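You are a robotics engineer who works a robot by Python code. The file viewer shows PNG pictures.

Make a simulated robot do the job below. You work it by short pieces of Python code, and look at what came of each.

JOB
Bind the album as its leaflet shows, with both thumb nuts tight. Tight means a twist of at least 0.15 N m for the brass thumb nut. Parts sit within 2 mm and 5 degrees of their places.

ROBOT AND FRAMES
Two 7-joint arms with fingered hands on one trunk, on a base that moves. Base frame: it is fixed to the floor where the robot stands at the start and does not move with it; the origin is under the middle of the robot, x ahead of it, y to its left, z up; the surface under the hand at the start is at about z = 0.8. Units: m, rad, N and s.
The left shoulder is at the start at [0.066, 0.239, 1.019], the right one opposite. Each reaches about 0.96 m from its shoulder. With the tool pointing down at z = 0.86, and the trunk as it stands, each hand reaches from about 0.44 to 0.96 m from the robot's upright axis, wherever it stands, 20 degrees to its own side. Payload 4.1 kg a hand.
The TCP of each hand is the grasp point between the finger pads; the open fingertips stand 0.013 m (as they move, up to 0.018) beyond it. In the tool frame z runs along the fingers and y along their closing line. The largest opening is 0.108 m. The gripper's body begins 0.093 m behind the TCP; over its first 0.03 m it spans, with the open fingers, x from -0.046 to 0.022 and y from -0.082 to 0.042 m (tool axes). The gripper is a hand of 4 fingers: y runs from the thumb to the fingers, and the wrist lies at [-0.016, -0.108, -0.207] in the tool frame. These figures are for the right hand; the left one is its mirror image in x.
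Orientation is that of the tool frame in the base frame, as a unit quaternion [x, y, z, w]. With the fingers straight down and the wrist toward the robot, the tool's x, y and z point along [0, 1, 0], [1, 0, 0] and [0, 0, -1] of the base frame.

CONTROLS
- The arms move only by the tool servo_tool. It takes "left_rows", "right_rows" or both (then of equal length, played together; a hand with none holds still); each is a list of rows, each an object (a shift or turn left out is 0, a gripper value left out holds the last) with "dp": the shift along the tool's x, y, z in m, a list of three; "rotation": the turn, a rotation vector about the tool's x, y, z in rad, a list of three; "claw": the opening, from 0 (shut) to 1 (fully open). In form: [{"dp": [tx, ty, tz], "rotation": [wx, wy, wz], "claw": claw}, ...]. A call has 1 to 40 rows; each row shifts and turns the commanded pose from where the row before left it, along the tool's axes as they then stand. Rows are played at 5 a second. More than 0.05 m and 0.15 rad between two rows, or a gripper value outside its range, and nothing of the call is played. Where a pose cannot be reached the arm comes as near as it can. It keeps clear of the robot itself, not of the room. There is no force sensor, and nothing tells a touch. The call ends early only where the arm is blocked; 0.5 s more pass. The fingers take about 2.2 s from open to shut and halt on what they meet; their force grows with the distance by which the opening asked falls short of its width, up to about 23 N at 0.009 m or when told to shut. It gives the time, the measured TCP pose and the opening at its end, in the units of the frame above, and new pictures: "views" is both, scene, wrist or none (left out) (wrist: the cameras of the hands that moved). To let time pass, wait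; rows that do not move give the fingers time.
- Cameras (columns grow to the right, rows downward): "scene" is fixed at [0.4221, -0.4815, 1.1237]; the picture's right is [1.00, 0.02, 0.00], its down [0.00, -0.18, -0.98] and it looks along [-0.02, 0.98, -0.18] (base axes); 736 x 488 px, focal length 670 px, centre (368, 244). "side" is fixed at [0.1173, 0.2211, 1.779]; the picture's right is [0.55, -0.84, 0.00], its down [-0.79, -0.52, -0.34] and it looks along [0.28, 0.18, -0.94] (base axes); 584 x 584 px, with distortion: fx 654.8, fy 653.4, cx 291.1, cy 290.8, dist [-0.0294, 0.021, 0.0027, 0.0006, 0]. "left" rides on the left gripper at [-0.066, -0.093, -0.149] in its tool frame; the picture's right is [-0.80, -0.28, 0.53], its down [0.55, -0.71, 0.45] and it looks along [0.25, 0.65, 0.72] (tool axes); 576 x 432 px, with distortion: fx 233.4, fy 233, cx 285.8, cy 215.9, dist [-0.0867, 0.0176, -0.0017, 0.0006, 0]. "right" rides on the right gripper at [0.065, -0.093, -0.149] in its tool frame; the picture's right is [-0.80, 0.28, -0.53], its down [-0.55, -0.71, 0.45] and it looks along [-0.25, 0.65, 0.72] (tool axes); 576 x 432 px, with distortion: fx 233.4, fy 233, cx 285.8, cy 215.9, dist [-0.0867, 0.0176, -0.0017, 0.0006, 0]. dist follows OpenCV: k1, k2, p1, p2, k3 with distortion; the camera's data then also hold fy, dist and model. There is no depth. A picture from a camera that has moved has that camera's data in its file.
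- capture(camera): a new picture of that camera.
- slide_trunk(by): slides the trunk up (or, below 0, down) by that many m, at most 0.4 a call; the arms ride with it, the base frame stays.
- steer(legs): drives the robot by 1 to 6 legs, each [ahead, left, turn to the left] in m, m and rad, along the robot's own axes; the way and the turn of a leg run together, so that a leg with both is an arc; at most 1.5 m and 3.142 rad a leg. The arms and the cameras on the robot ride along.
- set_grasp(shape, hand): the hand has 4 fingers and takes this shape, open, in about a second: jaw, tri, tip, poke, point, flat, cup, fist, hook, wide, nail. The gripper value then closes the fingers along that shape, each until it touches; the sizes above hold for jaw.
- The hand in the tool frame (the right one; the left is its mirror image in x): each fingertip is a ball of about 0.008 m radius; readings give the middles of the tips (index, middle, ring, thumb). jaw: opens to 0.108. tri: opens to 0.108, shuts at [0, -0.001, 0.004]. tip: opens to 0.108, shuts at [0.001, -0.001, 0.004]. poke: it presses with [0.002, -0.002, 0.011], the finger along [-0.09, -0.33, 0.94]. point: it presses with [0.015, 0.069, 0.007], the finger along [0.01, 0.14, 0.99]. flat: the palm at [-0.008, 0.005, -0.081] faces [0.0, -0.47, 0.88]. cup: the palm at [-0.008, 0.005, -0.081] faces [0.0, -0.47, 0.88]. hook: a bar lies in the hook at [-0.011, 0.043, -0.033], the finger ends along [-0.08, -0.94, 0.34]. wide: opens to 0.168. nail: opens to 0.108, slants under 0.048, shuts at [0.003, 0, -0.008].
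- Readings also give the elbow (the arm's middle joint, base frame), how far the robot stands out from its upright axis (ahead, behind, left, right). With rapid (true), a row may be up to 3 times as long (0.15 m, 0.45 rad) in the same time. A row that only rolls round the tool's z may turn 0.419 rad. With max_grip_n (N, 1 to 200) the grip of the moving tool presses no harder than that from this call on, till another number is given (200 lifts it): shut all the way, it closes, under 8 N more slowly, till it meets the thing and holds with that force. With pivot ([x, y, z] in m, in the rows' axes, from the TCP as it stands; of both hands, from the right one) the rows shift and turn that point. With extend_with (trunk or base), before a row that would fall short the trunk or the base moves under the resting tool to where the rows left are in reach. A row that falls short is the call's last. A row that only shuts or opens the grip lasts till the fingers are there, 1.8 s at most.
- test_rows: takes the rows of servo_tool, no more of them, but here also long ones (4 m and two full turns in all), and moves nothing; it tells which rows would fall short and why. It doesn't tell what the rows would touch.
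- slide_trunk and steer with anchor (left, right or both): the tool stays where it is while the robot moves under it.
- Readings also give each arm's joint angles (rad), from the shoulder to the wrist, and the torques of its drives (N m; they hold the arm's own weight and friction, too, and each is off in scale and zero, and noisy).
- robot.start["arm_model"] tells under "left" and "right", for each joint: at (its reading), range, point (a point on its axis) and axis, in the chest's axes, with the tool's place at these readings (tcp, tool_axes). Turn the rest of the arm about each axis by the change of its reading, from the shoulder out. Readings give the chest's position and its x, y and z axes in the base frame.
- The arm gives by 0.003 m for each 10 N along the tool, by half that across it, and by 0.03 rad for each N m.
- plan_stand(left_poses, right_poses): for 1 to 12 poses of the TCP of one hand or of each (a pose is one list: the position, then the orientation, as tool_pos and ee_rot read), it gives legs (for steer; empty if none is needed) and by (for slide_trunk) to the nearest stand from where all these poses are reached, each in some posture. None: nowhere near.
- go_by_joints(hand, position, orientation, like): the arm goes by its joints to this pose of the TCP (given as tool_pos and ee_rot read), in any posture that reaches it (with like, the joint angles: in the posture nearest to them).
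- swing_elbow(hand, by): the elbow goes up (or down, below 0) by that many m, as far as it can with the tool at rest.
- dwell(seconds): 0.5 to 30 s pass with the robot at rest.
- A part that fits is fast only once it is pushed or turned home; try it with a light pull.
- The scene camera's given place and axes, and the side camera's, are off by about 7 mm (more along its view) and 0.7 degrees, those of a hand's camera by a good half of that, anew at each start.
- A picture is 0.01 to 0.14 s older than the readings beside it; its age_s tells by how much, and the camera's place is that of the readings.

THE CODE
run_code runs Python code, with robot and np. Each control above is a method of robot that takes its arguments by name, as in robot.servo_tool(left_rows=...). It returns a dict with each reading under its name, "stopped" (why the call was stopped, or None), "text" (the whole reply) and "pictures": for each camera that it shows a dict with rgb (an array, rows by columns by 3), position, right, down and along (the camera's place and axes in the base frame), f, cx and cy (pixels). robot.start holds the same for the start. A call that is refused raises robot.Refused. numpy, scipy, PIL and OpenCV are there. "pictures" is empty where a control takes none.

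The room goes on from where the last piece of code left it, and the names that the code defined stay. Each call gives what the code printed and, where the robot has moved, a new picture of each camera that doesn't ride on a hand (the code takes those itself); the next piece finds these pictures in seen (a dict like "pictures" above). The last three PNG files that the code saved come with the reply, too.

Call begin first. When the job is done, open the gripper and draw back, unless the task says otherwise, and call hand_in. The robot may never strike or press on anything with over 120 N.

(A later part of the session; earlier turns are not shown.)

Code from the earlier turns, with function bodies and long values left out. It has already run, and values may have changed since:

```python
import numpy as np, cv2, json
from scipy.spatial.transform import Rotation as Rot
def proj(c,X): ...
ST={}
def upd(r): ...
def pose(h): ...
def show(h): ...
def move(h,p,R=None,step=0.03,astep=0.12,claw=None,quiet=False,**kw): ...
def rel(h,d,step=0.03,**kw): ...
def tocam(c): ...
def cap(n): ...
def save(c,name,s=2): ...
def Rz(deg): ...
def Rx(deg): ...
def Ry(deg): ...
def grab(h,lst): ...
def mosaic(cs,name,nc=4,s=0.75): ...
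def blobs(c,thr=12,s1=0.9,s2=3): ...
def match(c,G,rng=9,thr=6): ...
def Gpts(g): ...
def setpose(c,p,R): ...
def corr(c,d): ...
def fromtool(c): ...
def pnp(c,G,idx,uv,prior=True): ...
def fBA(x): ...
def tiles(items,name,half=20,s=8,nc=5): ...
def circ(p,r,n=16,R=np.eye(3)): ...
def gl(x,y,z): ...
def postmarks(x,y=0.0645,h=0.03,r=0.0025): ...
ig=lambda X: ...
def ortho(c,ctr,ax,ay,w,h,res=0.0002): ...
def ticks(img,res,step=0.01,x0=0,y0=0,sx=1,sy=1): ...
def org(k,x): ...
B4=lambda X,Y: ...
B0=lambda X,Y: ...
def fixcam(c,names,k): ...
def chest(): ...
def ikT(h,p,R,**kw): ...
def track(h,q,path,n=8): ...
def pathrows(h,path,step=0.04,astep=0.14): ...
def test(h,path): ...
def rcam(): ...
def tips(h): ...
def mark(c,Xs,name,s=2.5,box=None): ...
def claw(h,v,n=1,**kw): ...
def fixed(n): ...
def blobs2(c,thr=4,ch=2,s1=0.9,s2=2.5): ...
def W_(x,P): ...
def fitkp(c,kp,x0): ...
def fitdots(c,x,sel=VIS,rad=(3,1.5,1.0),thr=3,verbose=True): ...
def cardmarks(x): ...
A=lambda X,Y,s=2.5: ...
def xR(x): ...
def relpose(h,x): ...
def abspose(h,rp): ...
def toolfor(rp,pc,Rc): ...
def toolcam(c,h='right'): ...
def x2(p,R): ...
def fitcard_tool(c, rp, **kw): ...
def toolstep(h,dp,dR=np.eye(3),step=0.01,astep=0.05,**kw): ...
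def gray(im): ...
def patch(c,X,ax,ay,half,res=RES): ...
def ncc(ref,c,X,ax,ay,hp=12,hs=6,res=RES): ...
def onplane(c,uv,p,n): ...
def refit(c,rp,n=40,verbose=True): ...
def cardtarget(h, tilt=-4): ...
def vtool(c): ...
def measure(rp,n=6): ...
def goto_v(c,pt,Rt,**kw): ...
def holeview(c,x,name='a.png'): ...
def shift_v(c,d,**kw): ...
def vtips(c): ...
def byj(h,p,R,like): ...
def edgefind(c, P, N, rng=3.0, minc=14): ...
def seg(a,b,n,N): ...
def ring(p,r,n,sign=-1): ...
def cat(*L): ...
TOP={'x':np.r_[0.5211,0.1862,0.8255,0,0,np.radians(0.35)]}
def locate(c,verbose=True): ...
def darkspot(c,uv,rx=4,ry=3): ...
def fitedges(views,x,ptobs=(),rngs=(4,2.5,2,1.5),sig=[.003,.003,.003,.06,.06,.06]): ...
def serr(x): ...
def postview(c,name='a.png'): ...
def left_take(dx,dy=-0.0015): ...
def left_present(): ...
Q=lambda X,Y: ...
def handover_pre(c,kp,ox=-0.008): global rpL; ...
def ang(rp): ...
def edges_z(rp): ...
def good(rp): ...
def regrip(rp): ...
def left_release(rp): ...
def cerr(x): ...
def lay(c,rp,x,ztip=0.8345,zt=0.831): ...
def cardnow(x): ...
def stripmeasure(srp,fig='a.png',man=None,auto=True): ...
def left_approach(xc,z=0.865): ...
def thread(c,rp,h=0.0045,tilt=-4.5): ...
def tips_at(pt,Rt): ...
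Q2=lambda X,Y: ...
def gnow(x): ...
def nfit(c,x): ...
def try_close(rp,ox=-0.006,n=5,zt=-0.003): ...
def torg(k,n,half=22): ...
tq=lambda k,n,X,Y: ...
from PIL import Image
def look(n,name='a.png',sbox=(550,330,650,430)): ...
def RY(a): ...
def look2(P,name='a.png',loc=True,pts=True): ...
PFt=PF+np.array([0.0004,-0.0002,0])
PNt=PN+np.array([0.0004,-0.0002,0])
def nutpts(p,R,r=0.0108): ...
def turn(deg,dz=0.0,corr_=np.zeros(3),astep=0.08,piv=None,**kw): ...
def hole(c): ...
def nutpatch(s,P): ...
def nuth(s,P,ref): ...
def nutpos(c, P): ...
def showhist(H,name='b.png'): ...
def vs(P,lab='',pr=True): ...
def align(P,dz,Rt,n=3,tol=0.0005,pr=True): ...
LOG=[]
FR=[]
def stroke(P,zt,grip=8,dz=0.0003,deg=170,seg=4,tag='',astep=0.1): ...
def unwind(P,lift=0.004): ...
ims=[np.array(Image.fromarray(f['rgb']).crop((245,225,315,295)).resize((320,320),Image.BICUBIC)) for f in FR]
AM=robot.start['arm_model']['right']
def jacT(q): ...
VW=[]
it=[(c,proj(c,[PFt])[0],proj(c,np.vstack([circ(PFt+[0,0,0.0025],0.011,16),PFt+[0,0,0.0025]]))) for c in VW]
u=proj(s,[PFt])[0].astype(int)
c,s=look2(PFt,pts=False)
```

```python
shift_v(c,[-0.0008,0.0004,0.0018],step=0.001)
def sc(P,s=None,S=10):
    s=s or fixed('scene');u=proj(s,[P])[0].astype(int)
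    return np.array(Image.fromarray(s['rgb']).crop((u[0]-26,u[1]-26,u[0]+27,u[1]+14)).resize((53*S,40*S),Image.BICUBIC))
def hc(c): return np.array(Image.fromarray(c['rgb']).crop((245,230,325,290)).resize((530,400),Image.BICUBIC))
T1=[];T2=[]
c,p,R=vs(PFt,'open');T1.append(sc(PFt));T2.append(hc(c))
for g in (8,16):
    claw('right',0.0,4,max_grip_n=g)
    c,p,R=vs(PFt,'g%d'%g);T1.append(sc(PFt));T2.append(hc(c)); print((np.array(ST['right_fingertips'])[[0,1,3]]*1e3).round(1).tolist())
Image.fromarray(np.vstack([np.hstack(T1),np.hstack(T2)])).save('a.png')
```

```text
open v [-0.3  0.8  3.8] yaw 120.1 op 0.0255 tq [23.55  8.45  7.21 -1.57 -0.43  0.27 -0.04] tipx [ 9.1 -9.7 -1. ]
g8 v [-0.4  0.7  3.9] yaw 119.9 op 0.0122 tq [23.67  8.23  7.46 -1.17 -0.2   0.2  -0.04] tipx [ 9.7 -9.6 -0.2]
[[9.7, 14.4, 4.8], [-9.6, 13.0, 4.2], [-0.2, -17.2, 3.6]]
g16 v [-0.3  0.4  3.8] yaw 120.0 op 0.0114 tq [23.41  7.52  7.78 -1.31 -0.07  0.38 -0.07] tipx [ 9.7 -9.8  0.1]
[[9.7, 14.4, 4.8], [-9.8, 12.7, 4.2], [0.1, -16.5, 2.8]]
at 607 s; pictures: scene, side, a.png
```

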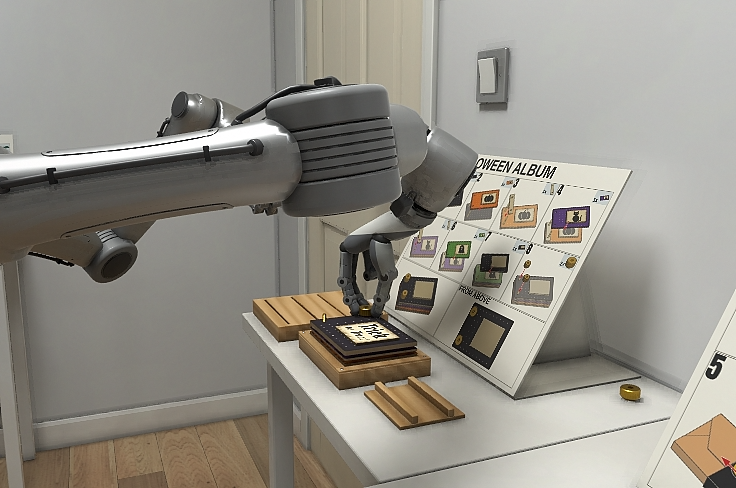

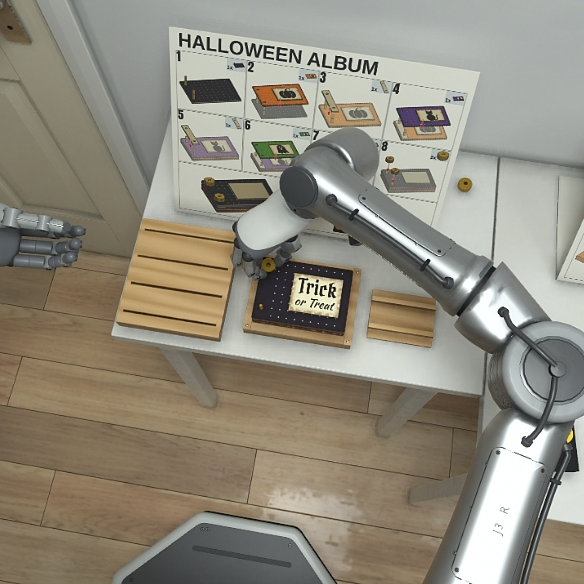

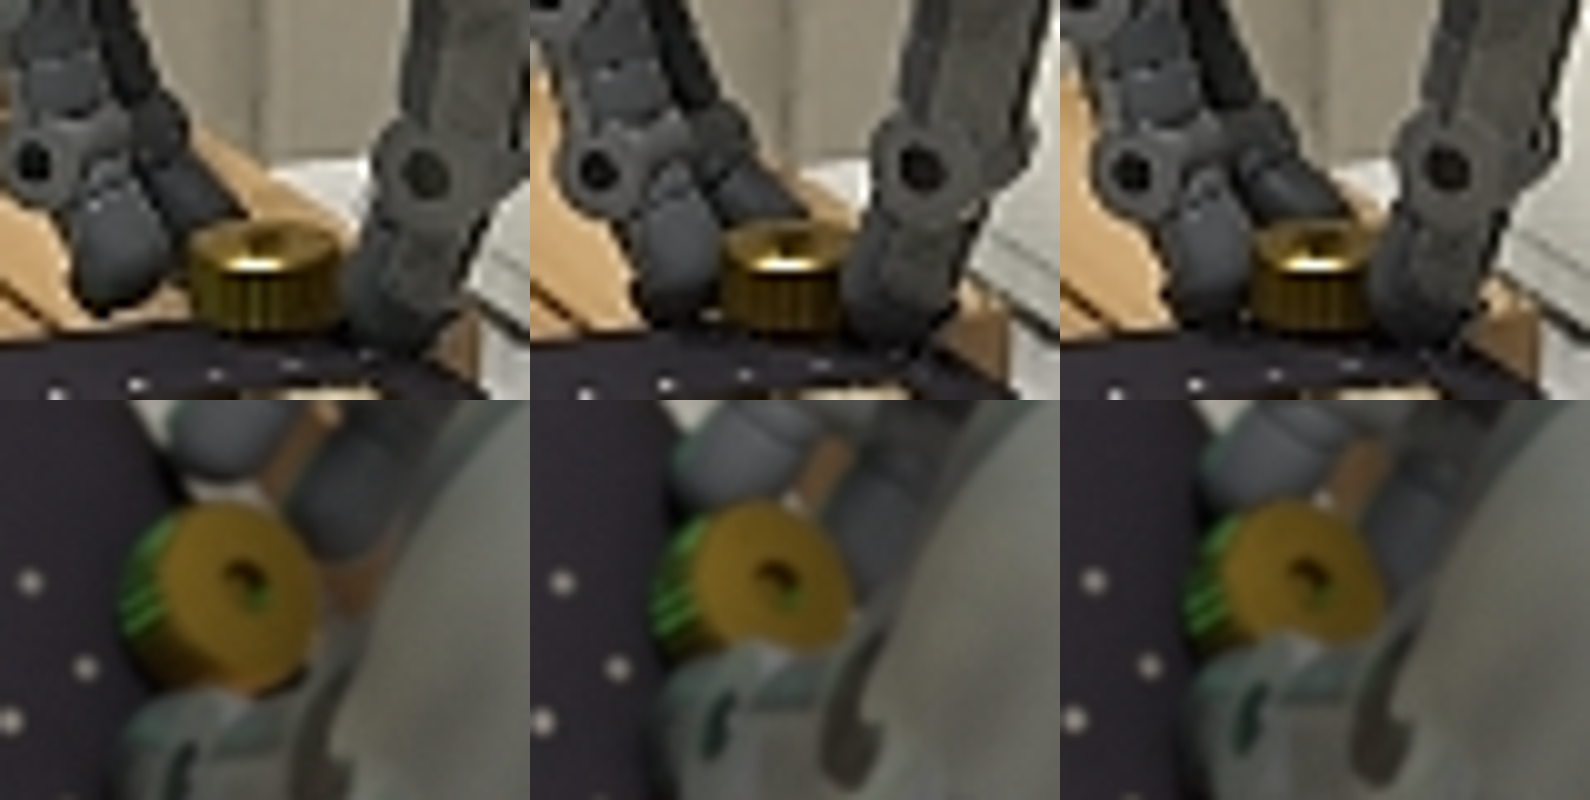

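```python
T1=[sc(PFt,S=6)];T2=[c]
LG=[]
def hc(c,S=5.3): return np.array(Image.fromarray(c['rgb']).crop((252,235,312,285)).resize((318,265),Image.BICUBIC))
for k in range(4):
    turn(10,0.0,astep=0.06)
    c,p,R=vs(PFt,'t%d'%k);T1.append(sc(PFt,S=6));T2.append(c); print('     ',(np.array(ST['right_fingertips'])[[0,1,3]]*1e3).round(1).tolist())
    LG.append((np.array(ST['right_joint angles']),np.array(ST['right_joint torques'])))
    if ST['right_opening']<0.008: break
Image.fromarray(np.vstack([np.hstack(T1),np.hstack([hc(f) for f in T2])])).save('a.png')
```

```text
t0 v [ 0.2 -0.6  3. ] yaw 110.0 op 0.0094 tq [23.01  5.35  7.57 -0.78  0.2   0.61  0.11] tipx [  9.  -11.7   0.1]
      [[9.0, 10.6, 3.9], [-11.7, 8.6, 2.8], [0.1, -11.5, 1.8]]
t1 v [ 1.5 -0.6  2.7] yaw 100.5 op 0.0091 tq [24.02  5.12  8.56 -0.5   0.48  0.83  0.19] tipx [  9.  -10.9   0.1]
      [[9.0, 13.2, 4.2], [-10.9, 7.6, 3.7], [0.1, -11.5, 1.8]]
t2 v [ 2.  -1.3  2.9] yaw 90.4 op 0.0064 tq [23.41  3.17  8.9   0.    0.59  1.12  0.23] tipx [ 10.6 -10.    0.9]
      [[10.6, 11.9, 3.9], [-10.0, 5.7, 1.8], [0.9, -11.5, 3.1]]
at 611 s; pictures: scene, side, a.png
```

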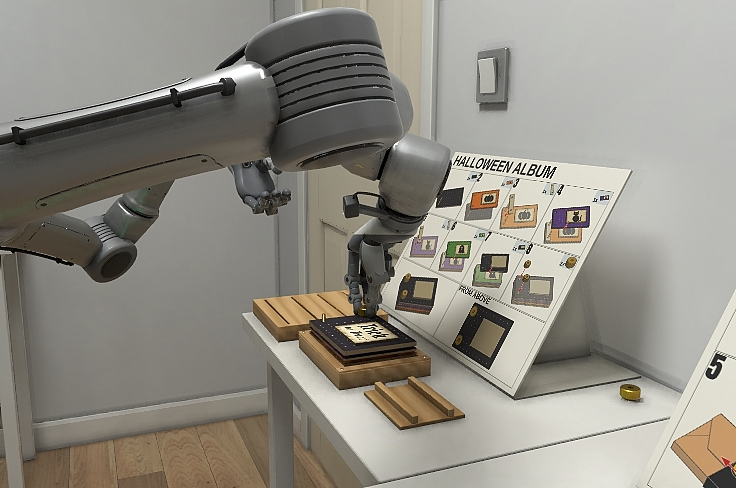

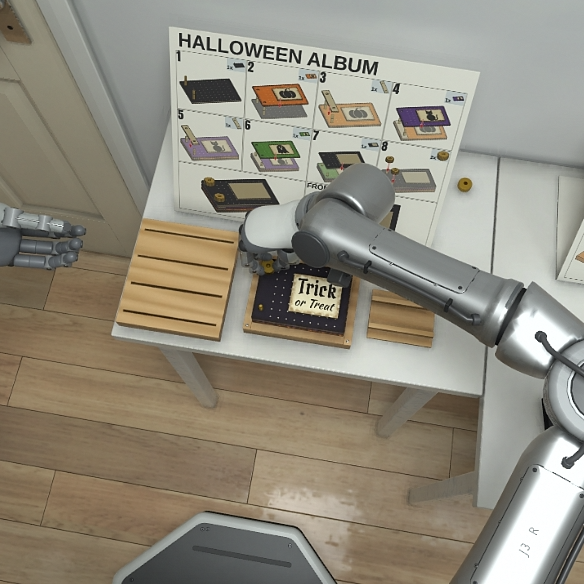

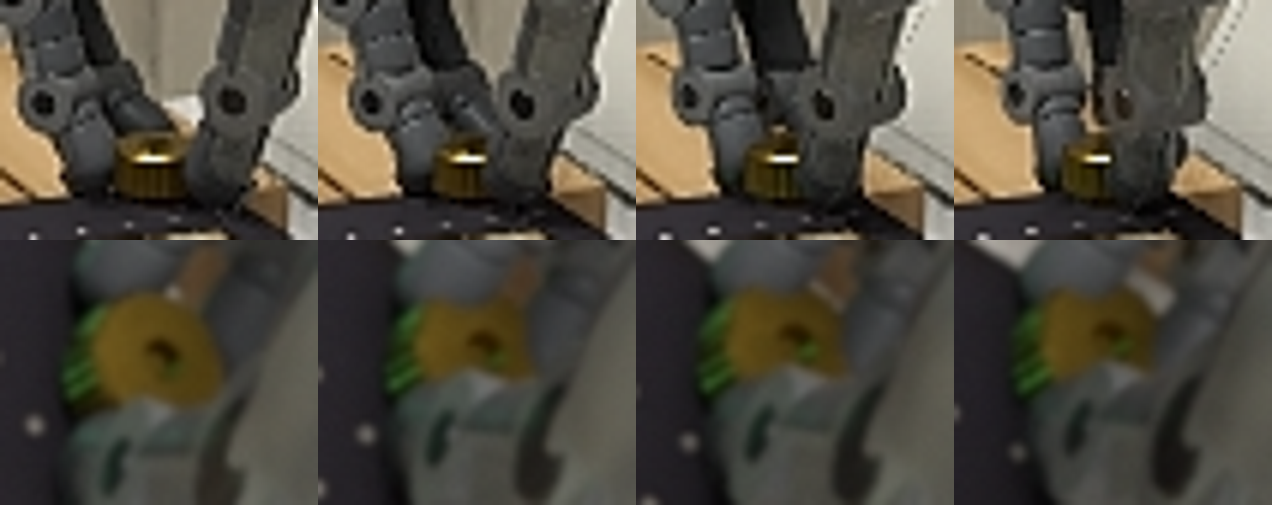

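```python
upd(robot.dwell(seconds=2.0))
c,p,R=vs(PFt,'dwell'); print('     ',(np.array(ST['right_fingertips'])[[0,1,3]]*1e3).round(1).tolist())
a1=hc(c); b1=sc(PFt,S=6)
LG.append((np.array(ST['right_joint angles']),np.array(ST['right_joint torques'])))
claw('right',0.26,4)
c,p,R=vs(PFt,'open'); LG.append((np.array(ST['right_joint angles']),np.array(ST['right_joint torques'])))
a2=hc(c); b2=sc(PFt,S=6)
toolstep('right',np.array([0,0,-0.005]),step=0.002)
c,p,R=vs(PFt,'up'); LG.append((np.array(ST['right_joint angles']),np.array(ST['right_joint torques'])))
Image.fromarray(np.vstack([np.hstack([b1,b2,sc(PFt,S=6)]),np.hstack([a1,a2,hc(c)])])).resize((1431,758),Image.BICUBIC).save('a.png')
SIG=np.array([0.6,0.6,0.35,0.3,0.12,0.12,0.04])
def wrench(q,dt,prior=(30,30,30,0.15,0.15,2)):
    J=jacT(q);A=np.vstack([J/SIG[:,None],np.diag(1/np.array(prior))]);b=np.r_[dt/SIG,np.zeros(6)]
    w=np.linalg.lstsq(A,b,rcond=None)[0];return w,np.sqrt(np.diag(np.linalg.inv(A.T@A)))
for L in LG[2:5]: print([v.round(2) for v in wrench(L[0],L[1]-LG[-1][1])])
_,x=cardnow(TOP['x'].copy())
```

```text
dwell v [ 2.1 -1.1  3. ] yaw 90.2 op 0.0061 tq [22.74  2.79  8.94 -0.41  0.59  0.88  0.17] tipx [ 10.6 -10.3   0.9]
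      [[10.6, 11.9, 3.9], [-10.3, 5.9, 2.5], [0.9, -11.5, 3.1]]
open v [0.1 1.8 3.3] yaw 90.2 op 0.0291 tq [21.57  7.85  6.91 -2.55 -0.79  0.13 -0.12] tipx [10.2 -8.9 -1.9]
up v [0.8 1.1 5.9] yaw 89.8 op 0.0283 tq [24.56  8.76  8.64 -2.26 -0.84  0.82  0.03] tipx [10.2 -8.9 -1.2]
[array([ 3.36,  6.49,  3.75, -0.01,  0.14, -0.06]), array([0.7 , 0.75, 0.79, 0.13, 0.14, 0.1 ])]
[array([ 3.08,  5.93,  3.89,  0.  ,  0.23, -0.18]), array([0.7 , 0.76, 0.79, 0.13, 0.14, 0.1 ])]
[array([-0.49, -1.25,  3.96, -0.02,  0.14, -0.19]), array([0.7 , 0.76, 0.79, 0.13, 0.14, 0.1 ])]
card offset mm [-0.4  0.4 17.7] yaw 0.11 thumb [0.5565 0.2286 0.8546]
at 616 s; pictures: scene, side, a.png
```

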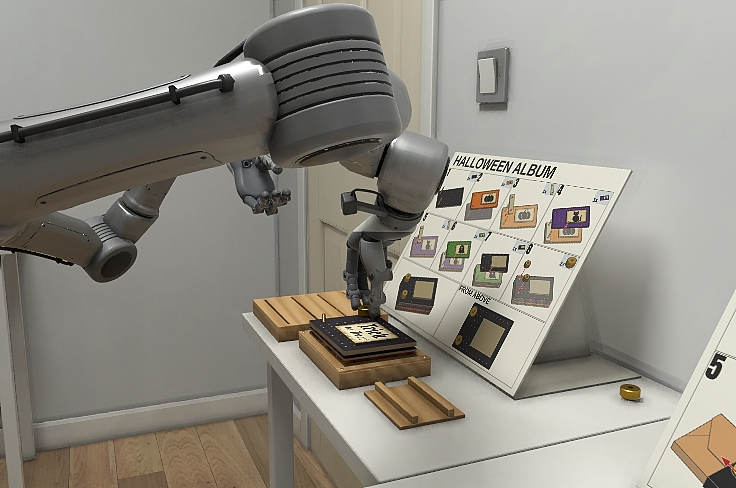

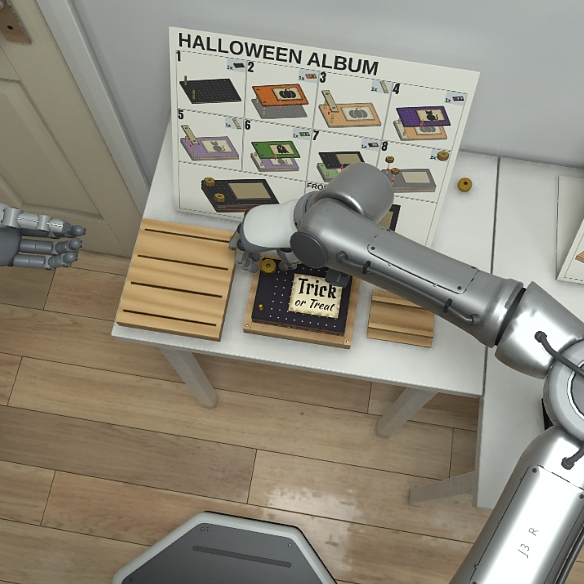

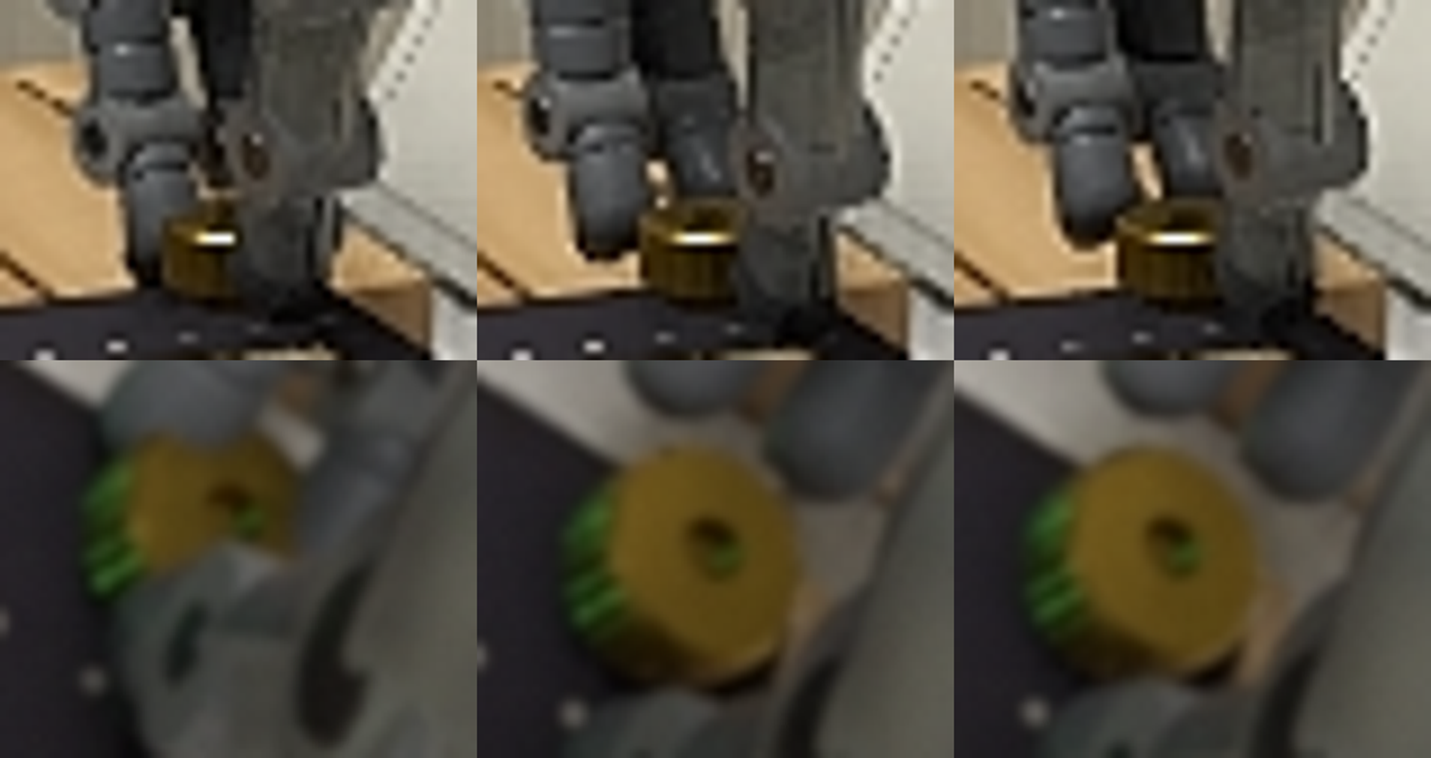

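```python
from scipy.ndimage import map_coordinates
def band(c,C,th0,th1,r=0.0108,n=None):
    th=np.radians(np.arange(th0,th1,0.25));zs=np.linspace(0.002,0.008,13)
    X=np.array([[C[0]+r*np.cos(t),C[1]+r*np.sin(t),C[2]-z] for z in zs for t in th])
    uv=proj(c,X)
    out=np.stack([map_coordinates(c['rgb'][...,k].astype(float),[uv[:,1],uv[:,0]],order=3) for k in range(3)],-1)
    return out.reshape(len(zs),len(th),3)
def bands(cs,C,th0,th1,name):
    from scipy.ndimage import gaussian_filter1d
    rows=[]
    for c in cs:
        b=band(c,C,th0,th1); g=b[...,1].mean(0); g=gaussian_filter1d(g,2); h=(g-gaussian_filter1d(g,20))/(gaussian_filter1d(g,20)+5)
        st=np.clip(128+h*900,0,255)[None,:,None]*np.ones((12,1,3))
        rows+= [np.clip(b*2.5,0,255),st,np.zeros((2,b.shape[1],3))+[255,0,0]]
    im=np.vstack(rows).astype(np.uint8)
    im[:,::40]=[0,120,255]
    Image.fromarray(im).resize((im.shape[1]*3,im.shape[0]*3),Image.BILINEAR).save(name)
toolstep('right',np.array([0,0,-0.003]),step=0.002)
turn(-35,0,astep=0.1)
CF=np.array([0.5540,0.2511,0.8547])
align(CF,0.0019,RY(125),n=3,tol=0.0004)
c,p,R=vs(CF,'open');KN=[c]
claw('right',0.0,4,max_grip_n=5)
c,p,R=vs(CF,'grip');KN.append(c)
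for k in range(6):
    turn(3,0,astep=0.03)
    c,p,R=vs(CF,'t%d'%k);KN.append(c)
bands(KN,CF,-160,-60,'a.png')
Image.fromarray(np.vstack([np.hstack([hc(f) for f in KN[:4]]),np.hstack([hc(f) for f in KN[4:]])])).save('b.png')
```

```text
err [ 0.  -1.1 -4.6] tilt [-0.43 -0.38 -0.22]
  err [-0.1  0.  -0.8] tilt [ 0.46  0.01 -0.13]
  err [-0.  -0.2  0.2] tilt [ 0.37 -0.   -0.14]
open v [0.  0.2 1.2] yaw 125.1 op 0.0282 tq [25.91  9.49  8.65 -1.49 -0.31  0.37  0.01] tipx [10.2 -8.9 -1.2]
grip v [-0.   0.4  1.3] yaw 125.1 op 0.0149 tq [26.32  9.95  8.49 -1.47 -0.13  0.12  0.03] tipx [10.  -9.  -0.6]
t0 v [0.1 0.6 1.1] yaw 122.1 op 0.0148 tq [26.14  9.18  8.71 -1.36 -0.09  0.28  0.06] tipx [10.  -9.  -0.6]
t1 v [0.3 0.4 1.1] yaw 119.1 op 0.0163 tq [26.21  9.94  8.61 -1.69 -0.26  0.16  0.03] tipx [10.  -9.  -0.6]
t2 v [0.8 0.7 1.1] yaw 115.8 op 0.0163 tq [26.22  9.45  8.78 -1.35 -0.19  0.44  0.01] tipx [10.  -9.  -0.6]
t3 v [0.9 0.  1.3] yaw 112.9 op 0.0163 tq [25.21  9.99  8.69 -1.63 -0.22  0.34  0.07] tipx [10.  -9.  -0.6]
t4 v [ 0.5 -0.   1.4] yaw 110.0 op 0.0143 tq [25.03  9.21  9.2  -1.78 -0.25  0.71 -0.03] tipx [10.  -9.  -0.6]
t5 v [0.5 0.2 1.5] yaw 107.0 op 0.0141 tq [25.39  9.71  8.7  -1.81 -0.35  0.82  0.03] tipx [10.  -9.  -0.2]
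at 626 s; pictures: scene, side, a.png, b.png
```

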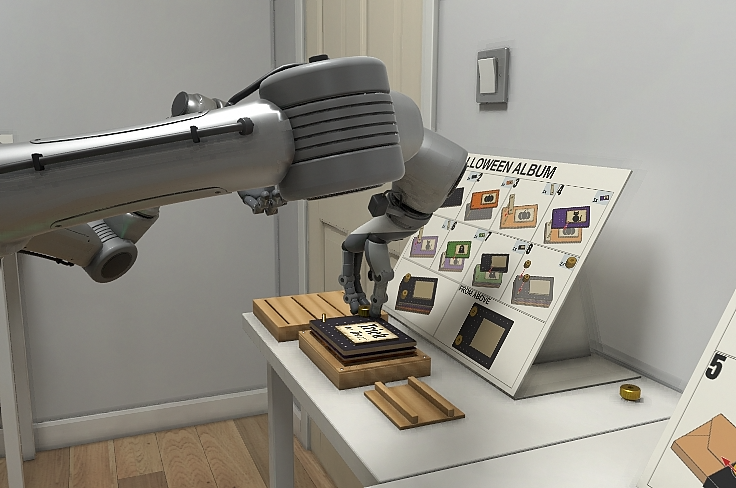

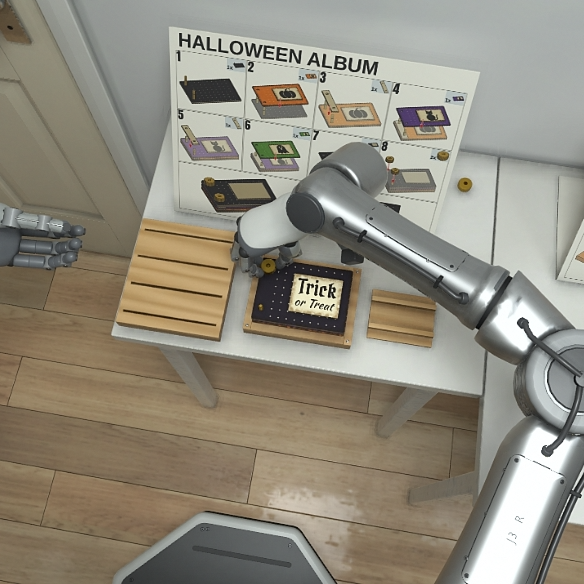

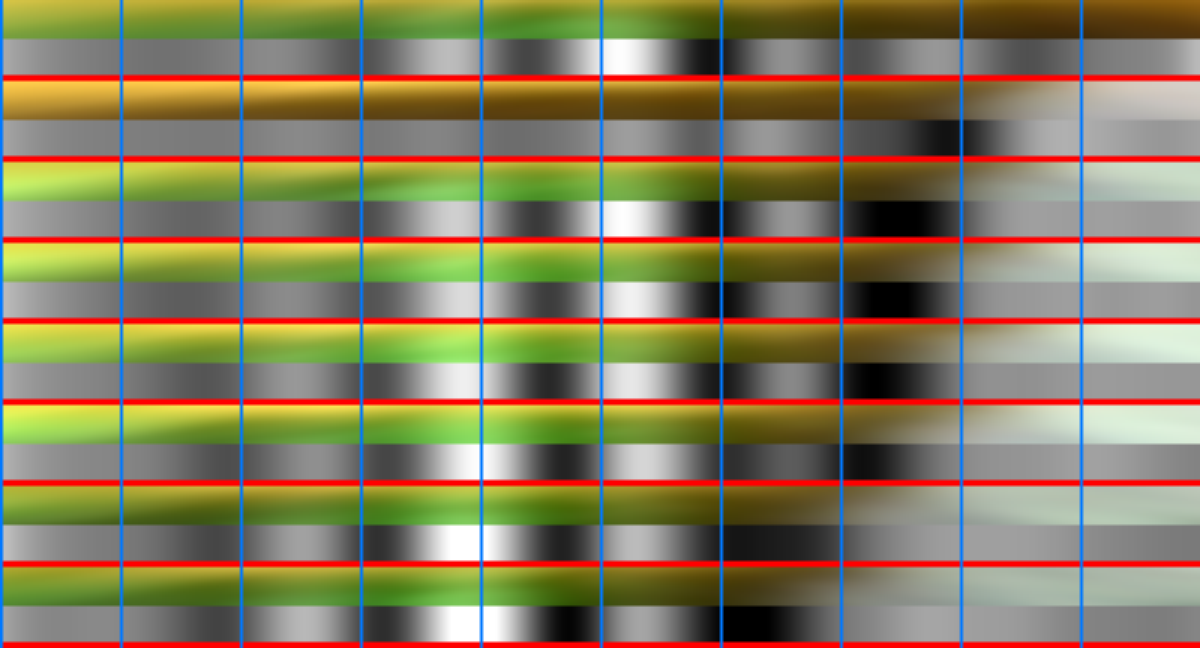

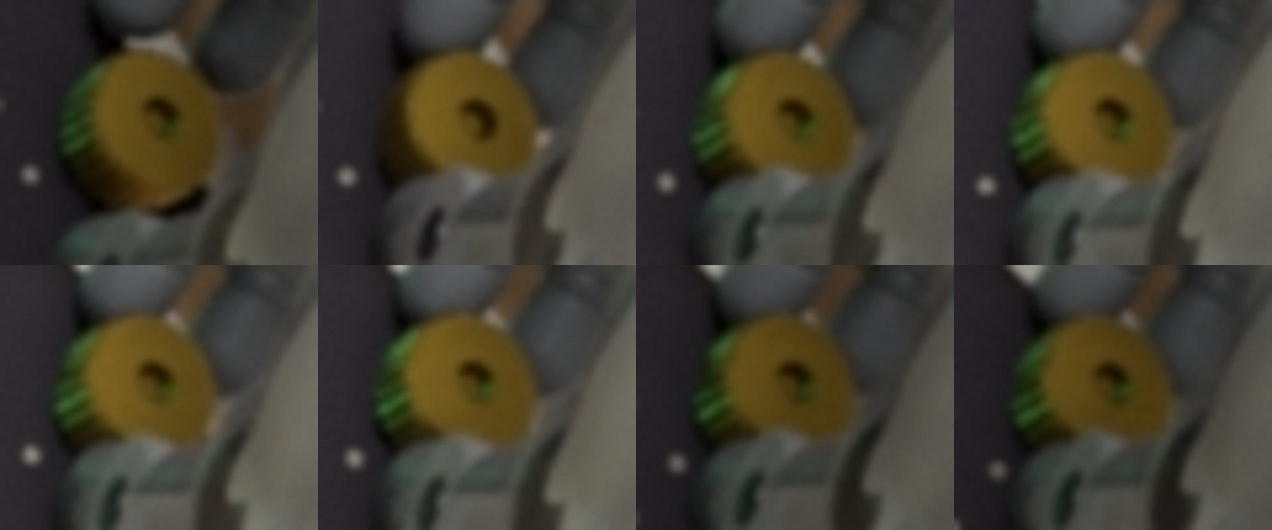

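```python
def trial(C,grip,y0=125,n=8,stepdeg=4,dz=0.0019,pr=True):
    claw('right',0.26,4)
    toolstep('right',np.array([0,0,-0.002]),step=0.002)
    p,R=pose('right'); yaw=np.degrees(np.arctan2(R[1,1],R[0,1]))
    turn(yaw-y0,0,astep=0.12)
    align(C,dz,RY(y0),n=3,tol=0.0004,pr=False)
    c,p,R=vs(C,'open',pr);K=[c];Lg=[]
    if grip: claw('right',0.0,5,max_grip_n=grip)
    c,p,R=vs(C,'grip',pr);K.append(c)
    for k in range(n):
        turn(stepdeg,0,astep=0.035)
        c,p,R=vs(C,'t%d'%k,pr);K.append(c)
        Lg.append((np.array(ST['right_joint angles']),np.array(ST['right_joint torques']),np.array(ST['right_fingertips'])))
    return K,Lg
KB,LB=trial(CF,0)
K1,L1=trial(CF,200)
for a,b in zip(L1,LB): print(wrench(a[0],a[1]-b[1])[0].round(2),(a[2][[0,1,3]]*1e3).round(1).tolist())
bands(K1,CF,-170,-70,'a.png')
Image.fromarray(np.vstack([np.hstack([hc(f) for f in K1[:5]]),np.hstack([hc(f) for f in K1[5:10]])])).save('b.png')
```

```text
open v [ 0.2 -0.1  0.9] yaw 125.3 op 0.0298 tq [26.35  9.27  8.65 -1.76 -0.15  0.3   0.02] tipx [ 9.  -8.7 -0.8]
grip v [ 0.2 -0.1  0.9] yaw 125.3 op 0.0298 tq [26.35  9.27  8.65 -1.76 -0.15  0.3   0.02] tipx [ 9.  -8.7 -0.8]
t0 v [-0.9  0.1  1. ] yaw 121.2 op 0.0298 tq [26.23 10.37  8.53 -1.56 -0.27  0.44  0.02] tipx [ 9.  -8.7 -0.8]
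t1 v [-0.6 -0.3  1.5] yaw 117.0 op 0.0298 tq [26.01 10.42  8.5  -1.87 -0.4   0.4  -0.05] tipx [ 9.  -8.7 -0.8]
t2 v [-0.2  0.5  1.4] yaw 113.2 op 0.0298 tq [25.55 10.19  8.77 -1.69 -0.36  0.53  0.01] tipx [ 9.  -8.7 -0.8]
t3 v [-0.8 -0.4  1.2] yaw 109.0 op 0.0298 tq [24.86 10.19  9.12 -1.83 -0.42  0.46 -0.06] tipx [ 9.  -8.7 -0.8]
t4 v [-1.1  0.1  0.6] yaw 105.0 op 0.0298 tq [25.49  9.04  8.74 -2.36 -0.55  0.65  0.  ] tipx [ 9.  -8.7 -0.8]
t5 v [-0.3  0.4  1.4] yaw 101.1 op 0.0298 tq [24.52  9.16  8.9  -2.2  -0.62  0.65  0.01] tipx [ 9.  -8.7 -0.8]
t6 v [-0.8  0.7  1.6] yaw 96.8 op 0.0298 tq [24.83  8.4   8.81 -2.14 -0.66  0.59  0.  ] tipx [ 9.  -8.7 -0.8]
t7 v [ 0.2 -0.3  1.1] yaw 93.0 op 0.0298 tq [24.73  9.27  8.81 -2.38 -0.79  0.8   0.  ] tipx [ 9.  -8.7 -0.8]
open v [0.  0.  1.3] yaw 125.4 op 0.0298 tq [26.01 10.61  8.62 -1.53 -0.25  0.39 -0.04] tipx [ 9.  -8.7 -0.8]
grip v [1.2 1.2 1.3] yaw 125.3 op 0.0145 tq [25.63 10.32  8.25 -0.61  0.36 -0.49  0.15] tipx [ 9.9 -9.9  0.4]
t0 v [1.  0.7 1.7] yaw 121.3 op 0.0146 tq [24.78  8.3   8.34 -0.21  0.95 -0.46  0.22] tipx [ 9.  -9.7  0.4]
t1 v [1.3 0.5 1.3] yaw 117.2 op 0.0146 tq [24.56  8.07  8.32  0.06  1.   -0.41  0.28] tipx [ 9.  -9.7  0.4]
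t2 v [1.  0.3 1.8] yaw 113.3 op 0.0146 tq [24.65  8.4   8.53 -0.68  0.75 -0.34  0.21] tipx [ 9.  -9.7  0.4]
t3 v [1.5 0.2 1.3] yaw 109.3 op 0.0144 tq [24.1   7.77  8.58 -0.27  0.78 -0.17  0.25] tipx [ 9.  -9.7  0.4]
t4 v [1.6 0.3 1.4] yaw 105.4 op 0.0145 tq [23.89  7.8   8.76 -0.31  0.72 -0.19  0.24] tipx [10.2 -9.7  0.4]
t5 v [2.1 0.5 1.4] yaw 101.1 op 0.014 tq [23.27  6.48  8.5   0.13  1.13 -0.44  0.34] tipx [10.2 -8.6  0.4]
t6 v [2.1 0.1 0.9] yaw 97.6 op 0.0144 tq [23.46  5.91  8.38  0.5   1.19 -0.39  0.42] tipx [10.2 -8.6  0.4]
t7 v [2.1 0.1 1.1] yaw 93.4 op 0.0143 tq [22.4   6.03  8.36  0.39  0.97 -0.36  0.39] tipx [10.2 -8.6  0.4]
[ 4.69  2.39  0.47 -0.09  0.08 -0.06] [[9.0, 15.7, 4.1], [-9.7, 10.9, 2.7], [0.4, -15.6, 1.4]]
[ 5.34  3.1   0.7  -0.04  0.05  0.08] [[9.0, 15.7, 4.1], [-9.7, 10.9, 2.7], [0.4, -15.6, 1.4]]
[ 4.41  1.17 -0.02 -0.09  0.12 -0.06] [[9.0, 15.7, 4.1], [-9.7, 10.9, 2.7], [0.4, -15.6, 1.4]]
[ 4.41  2.27  1.   -0.02  0.08  0.09] [[9.0, 15.7, 4.1], [-9.7, 10.9, 2.7], [0.4, -15.6, 1.4]]
[ 5.74  1.05  0.07 -0.09  0.03 -0.01] [[10.2, 15.1, 3.7], [-9.7, 10.9, 2.7], [0.4, -15.6, 1.4]]
[ 7.12  1.23  0.38 -0.08  0.14 -0.04] [[10.2, 15.1, 3.7], [-8.6, 11.1, 3.9], [0.4, -15.6, 1.4]]
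[ 7.54  1.08  0.6  -0.11  0.12  0.08] [[10.2, 15.1, 3.7], [-8.6, 11.1, 3.9], [0.4, -15.6, 1.4]]
[ 7.55  0.66  1.49 -0.03  0.15  0.03] [[10.2, 15.1, 3.7], [-8.6, 11.1, 3.9], [0.4, -15.6, 1.4]]
at 649 s; pictures: scene, side, a.png, b.png
```

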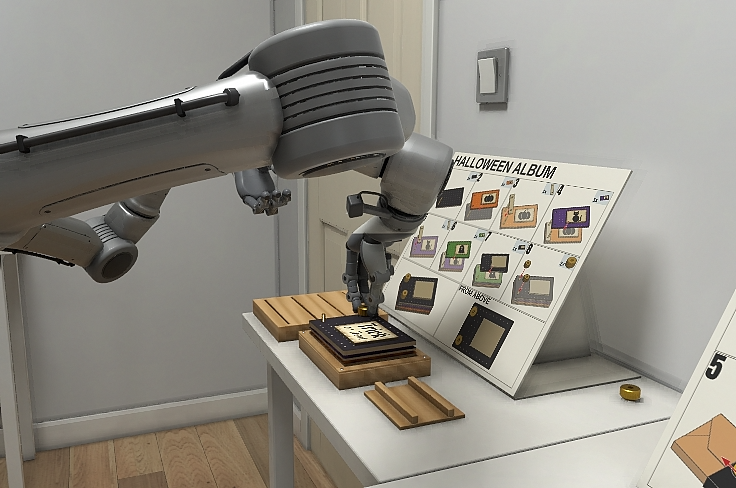

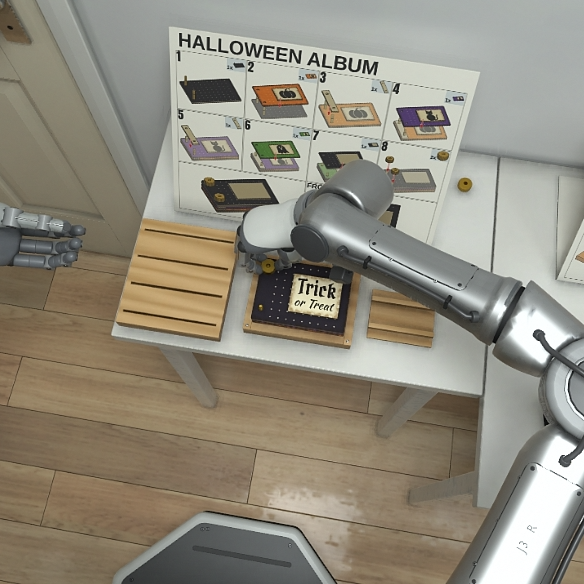

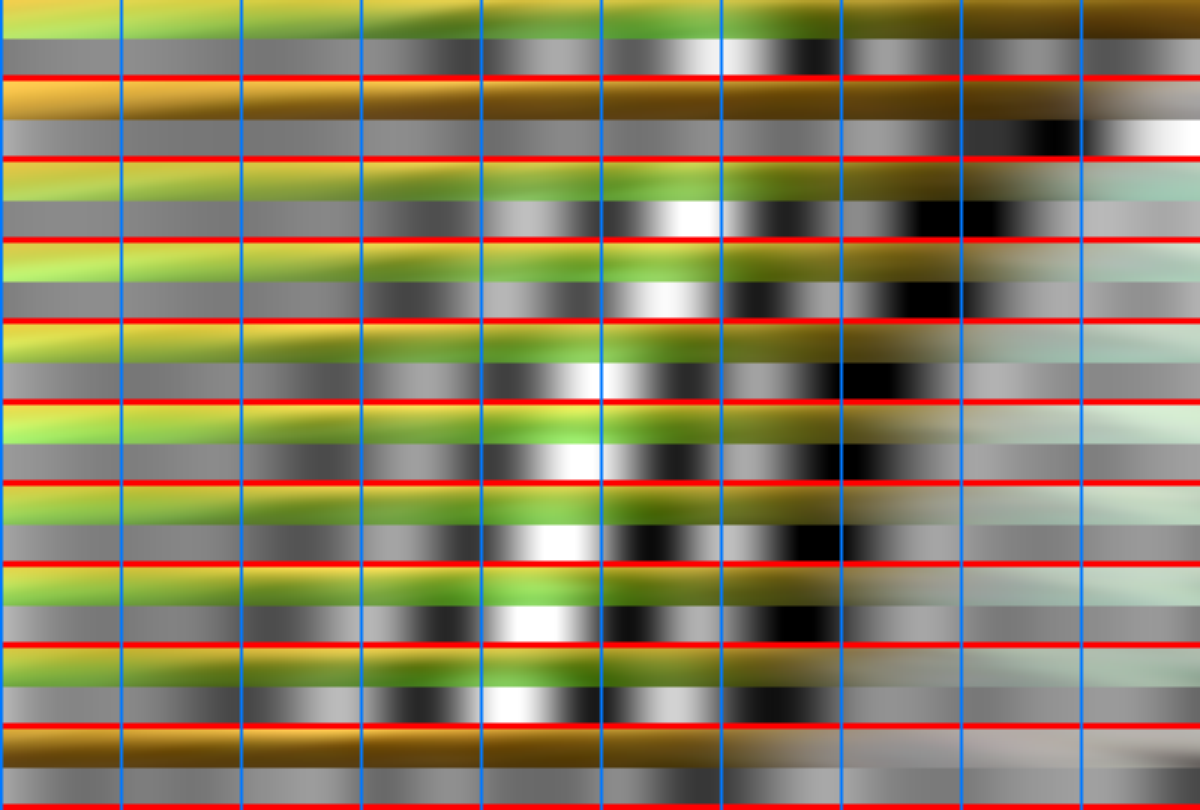

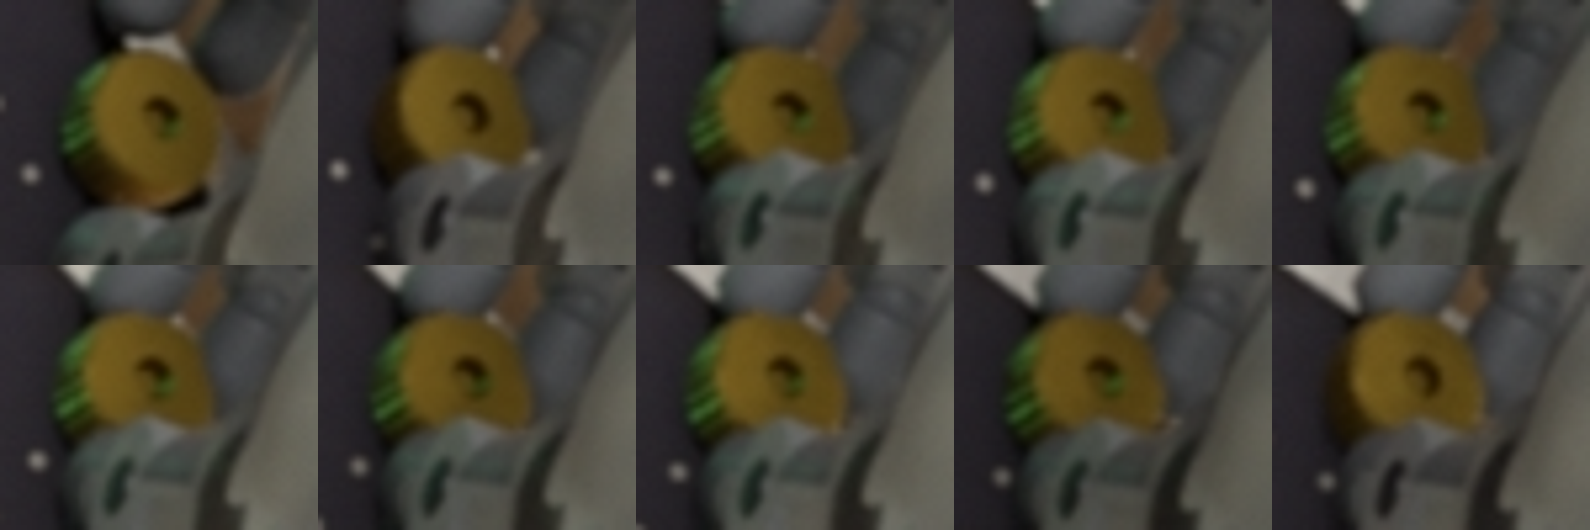

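```python
def tp(): return (np.array(ST['right_fingertips'])[[0,1,3]]*1e3).round(1).tolist()
def reset(C,y0=125,dz=0.0019):
    claw('right',0.26,4)
    toolstep('right',np.array([0,0,-0.002]),step=0.002)
    p,R=pose('right'); yaw=np.degrees(np.arctan2(R[1,1],R[0,1]))
    if abs(yaw-y0)>1: turn(yaw-y0,0,astep=0.12)
    align(C,dz,RY(y0),n=3,tol=0.0004,pr=False)
reset(CF)
c,p,R=vs(CF,'open');K=[c]
for g in (3,6,10,15,22,200):
    claw('right',0.0,5,max_grip_n=g); upd(robot.dwell(seconds=1.0))
    c,p,R=vs(CF,'g%d'%g);K.append(c);print('      ',tp())
Image.fromarray(np.hstack([hc(f) for f in K[2:]])).save('b.png')
```

```text
open v [-0.2  0.1  1.2] yaw 125.1 op 0.0291 tq [26.28 10.74  8.54 -1.62 -0.29  0.36  0.02] tipx [ 8.7 -9.9 -0.9]
g3 v [-0.   0.1  1.3] yaw 125.0 op 0.0154 tq [26.02  9.04  8.4  -1.28  0.08  0.33 -0.02] tipx [ 9.3 -9.7  0.4]
       [[9.3, 16.6, 4.7], [-9.7, 16.4, 4.6], [0.4, -16.6, 2.9]]
g6 v [0.  0.1 1.1] yaw 125.0 op 0.0165 tq [26.54  9.42  8.75 -1.42  0.15  0.26  0.05] tipx [ 9.2 -9.   0.4]
       [[9.2, 15.7, 4.0], [-9.0, 14.4, 3.6], [0.4, -16.6, 2.9]]
g10 v [0.2 0.1 1.2] yaw 125.0 op 0.0139 tq [25.7   9.    8.59 -0.99  0.36  0.06  0.04] tipx [ 9.5 -9.  -0.1]
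       [[9.5, 15.1, 4.3], [-9.0, 14.4, 3.6], [-0.1, -16.1, 3.1]]
g15 v [0.1 0.1 1. ] yaw 125.0 op 0.0146 tq [26.11  9.35  8.73 -1.05  0.36 -0.02  0.08] tipx [ 9.5 -9.5 -0.1]
       [[9.5, 15.1, 4.3], [-9.5, 13.9, 4.1], [-0.1, -16.1, 3.1]]
g22 v [0.1 0.4 1.1] yaw 124.9 op 0.0132 tq [26.36  9.6   8.81 -0.95  0.37 -0.12  0.1 ] tipx [ 9.5 -8.4  0.3]
       [[9.5, 15.1, 4.3], [-8.4, 13.4, 2.6], [0.3, -14.6, 2.7]]
g200 v [-0.2  0.   1. ] yaw 124.9 op 0.0131 tq [26.42  8.89  8.87 -1.27  0.33  0.17  0.06] tipx [ 9.5 -9.4  0.3]
       [[9.5, 15.1, 4.3], [-9.4, 12.8, 4.4], [0.3, -14.6, 2.7]]
at 669 s; pictures: scene, side, b.png
```

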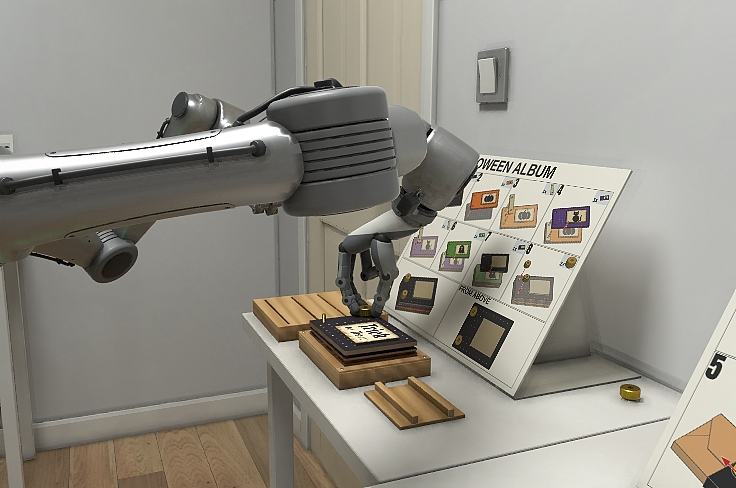

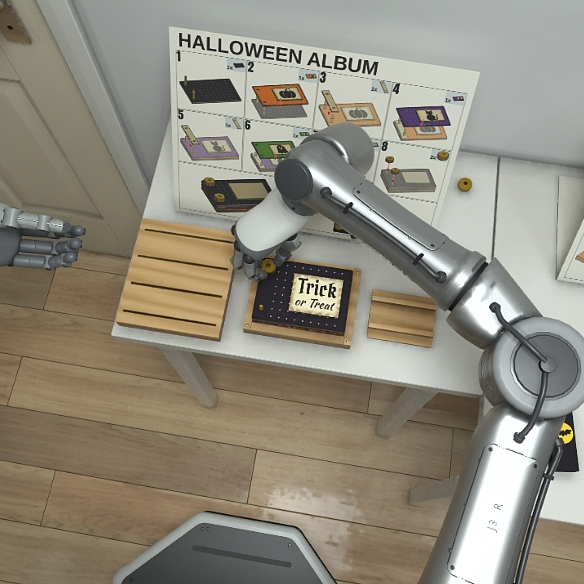

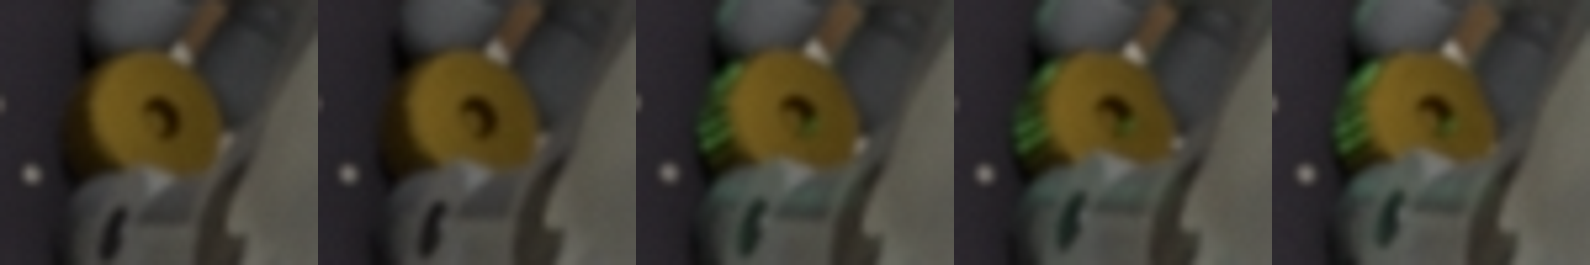

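```python
def phase(c,C,yaw,nk=24):
    # knurl phase (deg, table frame) from the part of the rim that faces the hand camera
    from scipy.ndimage import gaussian_filter1d
    t0=yaw-262;t1=yaw-222
    b=band(c,C,t0-15,t1+15);g=b[3:11,:,1].mean(0);th=np.arange(t0-15,t1+15,0.25)[:len(g)]
    h=(g-gaussian_filter1d(g,24))/(gaussian_filter1d(g,24)+5)
    w=np.clip(np.cos((th-(t0+t1)/2)/(t1-t0+10)*np.pi),0,1)**2*(abs(th-(t0+t1)/2)<(t1-t0+10)/2)
    z=(h*w*np.exp(1j*np.radians(th)*nk)).sum()/w.sum()
    return round(np.degrees(np.angle(z))/nk,1),round(abs(z),3)
def yawof(c): 
    R=vtool(c)[1];return np.degrees(np.arctan2(R[1,1],R[0,1]))
print([phase(f,CF,yawof(f)) for f in KN]);print([phase(f,CF,yawof(f)) for f in KB]);print([phase(f,CF,yawof(f)) for f in K1])
K2=[c];L2=[]
for k in range(6):
    turn(8,0,astep=0.145)
    c,p,R=vs(CF,'t%d'%k);K2.append(c);print('      ',tp(),phase(c,CF,yawof(c)))
    L2.append((np.array(ST['right_joint angles']),np.array(ST['right_joint torques'])))
print(phase(K2[0],CF,125))
bands(K2,CF,-190,-90,'a.png')
```

```text
[(np.float64(-3.7), np.float64(0.053)), (np.float64(-3.9), np.float64(0.012)), (np.float64(-3.0), np.float64(0.053)), (np.float64(-2.3), np.float64(0.048)), (np.float64(-1.9), np.float64(0.048)), (np.float64(-0.6), np.float64(0.041)), (np.float64(-1.1), np.float64(0.048)), (np.float64(-0.6), np.float64(0.05))]
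[(np.float64(-5.1), np.float64(0.011)), (np.float64(-3.2), np.float64(0.007)), (np.float64(-4.1), np.float64(0.053)), (np.float64(-2.8), np.float64(0.049)), (np.float64(-0.4), np.float64(0.009)), (np.float64(-1.1), np.float64(0.053)), (np.float64(-0.3), np.float64(0.047)), (np.float64(0.3), np.float64(0.052)), (np.float64(-3.3), np.float64(0.056)), (np.float64(1.6), np.float64(0.038))]
[(np.float64(-5.0), np.float64(0.046)), (np.float64(-4.1), np.float64(0.008)), (np.float64(-7.2), np.float64(0.055)), (np.float64(5.7), np.float64(0.047)), (np.float64(-0.4), np.float64(0.049)), (np.float64(-1.7), np.float64(0.044)), (np.float64(-3.6), np.float64(0.042)), (np.float64(-5.6), np.float64(0.046)), (np.float64(7.2), np.float64(0.045)), (np.float64(3.5), np.float64(0.011))]
t0 v [ 0.  -0.2  0.9] yaw 117.2 op 0.0133 tq [25.91  8.58  9.76 -1.3   0.22  0.91 -0.01] tipx [10.1 -9.4  0.3]
       [[10.1, 13.9, 3.3], [-9.4, 12.8, 4.4], [0.3, -14.6, 2.7]] (np.float64(-4.5), np.float64(0.013))
t1 v [-0.2 -0.   0.5] yaw 109.5 op 0.0132 tq [25.82  7.93  9.46 -1.55  0.05  1.06  0.04] tipx [10.1 -9.4  0.3]
       [[10.1, 13.9, 3.3], [-9.4, 12.8, 4.4], [0.3, -14.6, 2.7]] (np.float64(4.0), np.float64(0.051))
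t2 v [-0.4 -0.1  1. ] yaw 101.1 op 0.0135 tq [25.9   7.69 10.16 -1.58  0.14  1.48  0.17] tipx [10.1 -9.4  0.3]
       [[10.1, 13.9, 3.3], [-9.4, 12.8, 4.4], [0.3, -14.6, 2.7]] (np.float64(-4.6), np.float64(0.045))
t3 v [-0.3 -0.4  1.1] yaw 93.1 op 0.0135 tq [25.12  8.45  9.88 -2.5  -0.59  1.56  0.14] tipx [10.1 -9.4  0.3]
       [[10.1, 13.9, 3.3], [-9.4, 12.8, 4.4], [0.3, -14.6, 2.7]] (np.float64(3.7), np.float64(0.05))
t4 v [-0.3 -0.4  1.2] yaw 85.3 op 0.0136 tq [26.03  6.89  9.77 -2.8  -0.67  1.73  0.15] tipx [10.1 -9.4  0.3]
       [[10.1, 13.9, 3.3], [-9.4, 12.8, 4.4], [0.3, -14.6, 2.7]] (np.float64(-1.2), np.float64(0.01))
t5 v [-0.2 -1.   0.9] yaw 76.9 op 0.0135 tq [24.38  7.73  9.01 -3.08 -0.8   1.5   0.13] tipx [10.1 -9.4  0.3]
       [[10.1, 13.9, 3.3], [-9.4, 12.8, 4.4], [0.3, -14.6, 2.7]] (np.float64(-7.2), np.float64(0.035))
(np.float64(-4.6), np.float64(0.053))
at 673 s; pictures: scene, side, a.png
```

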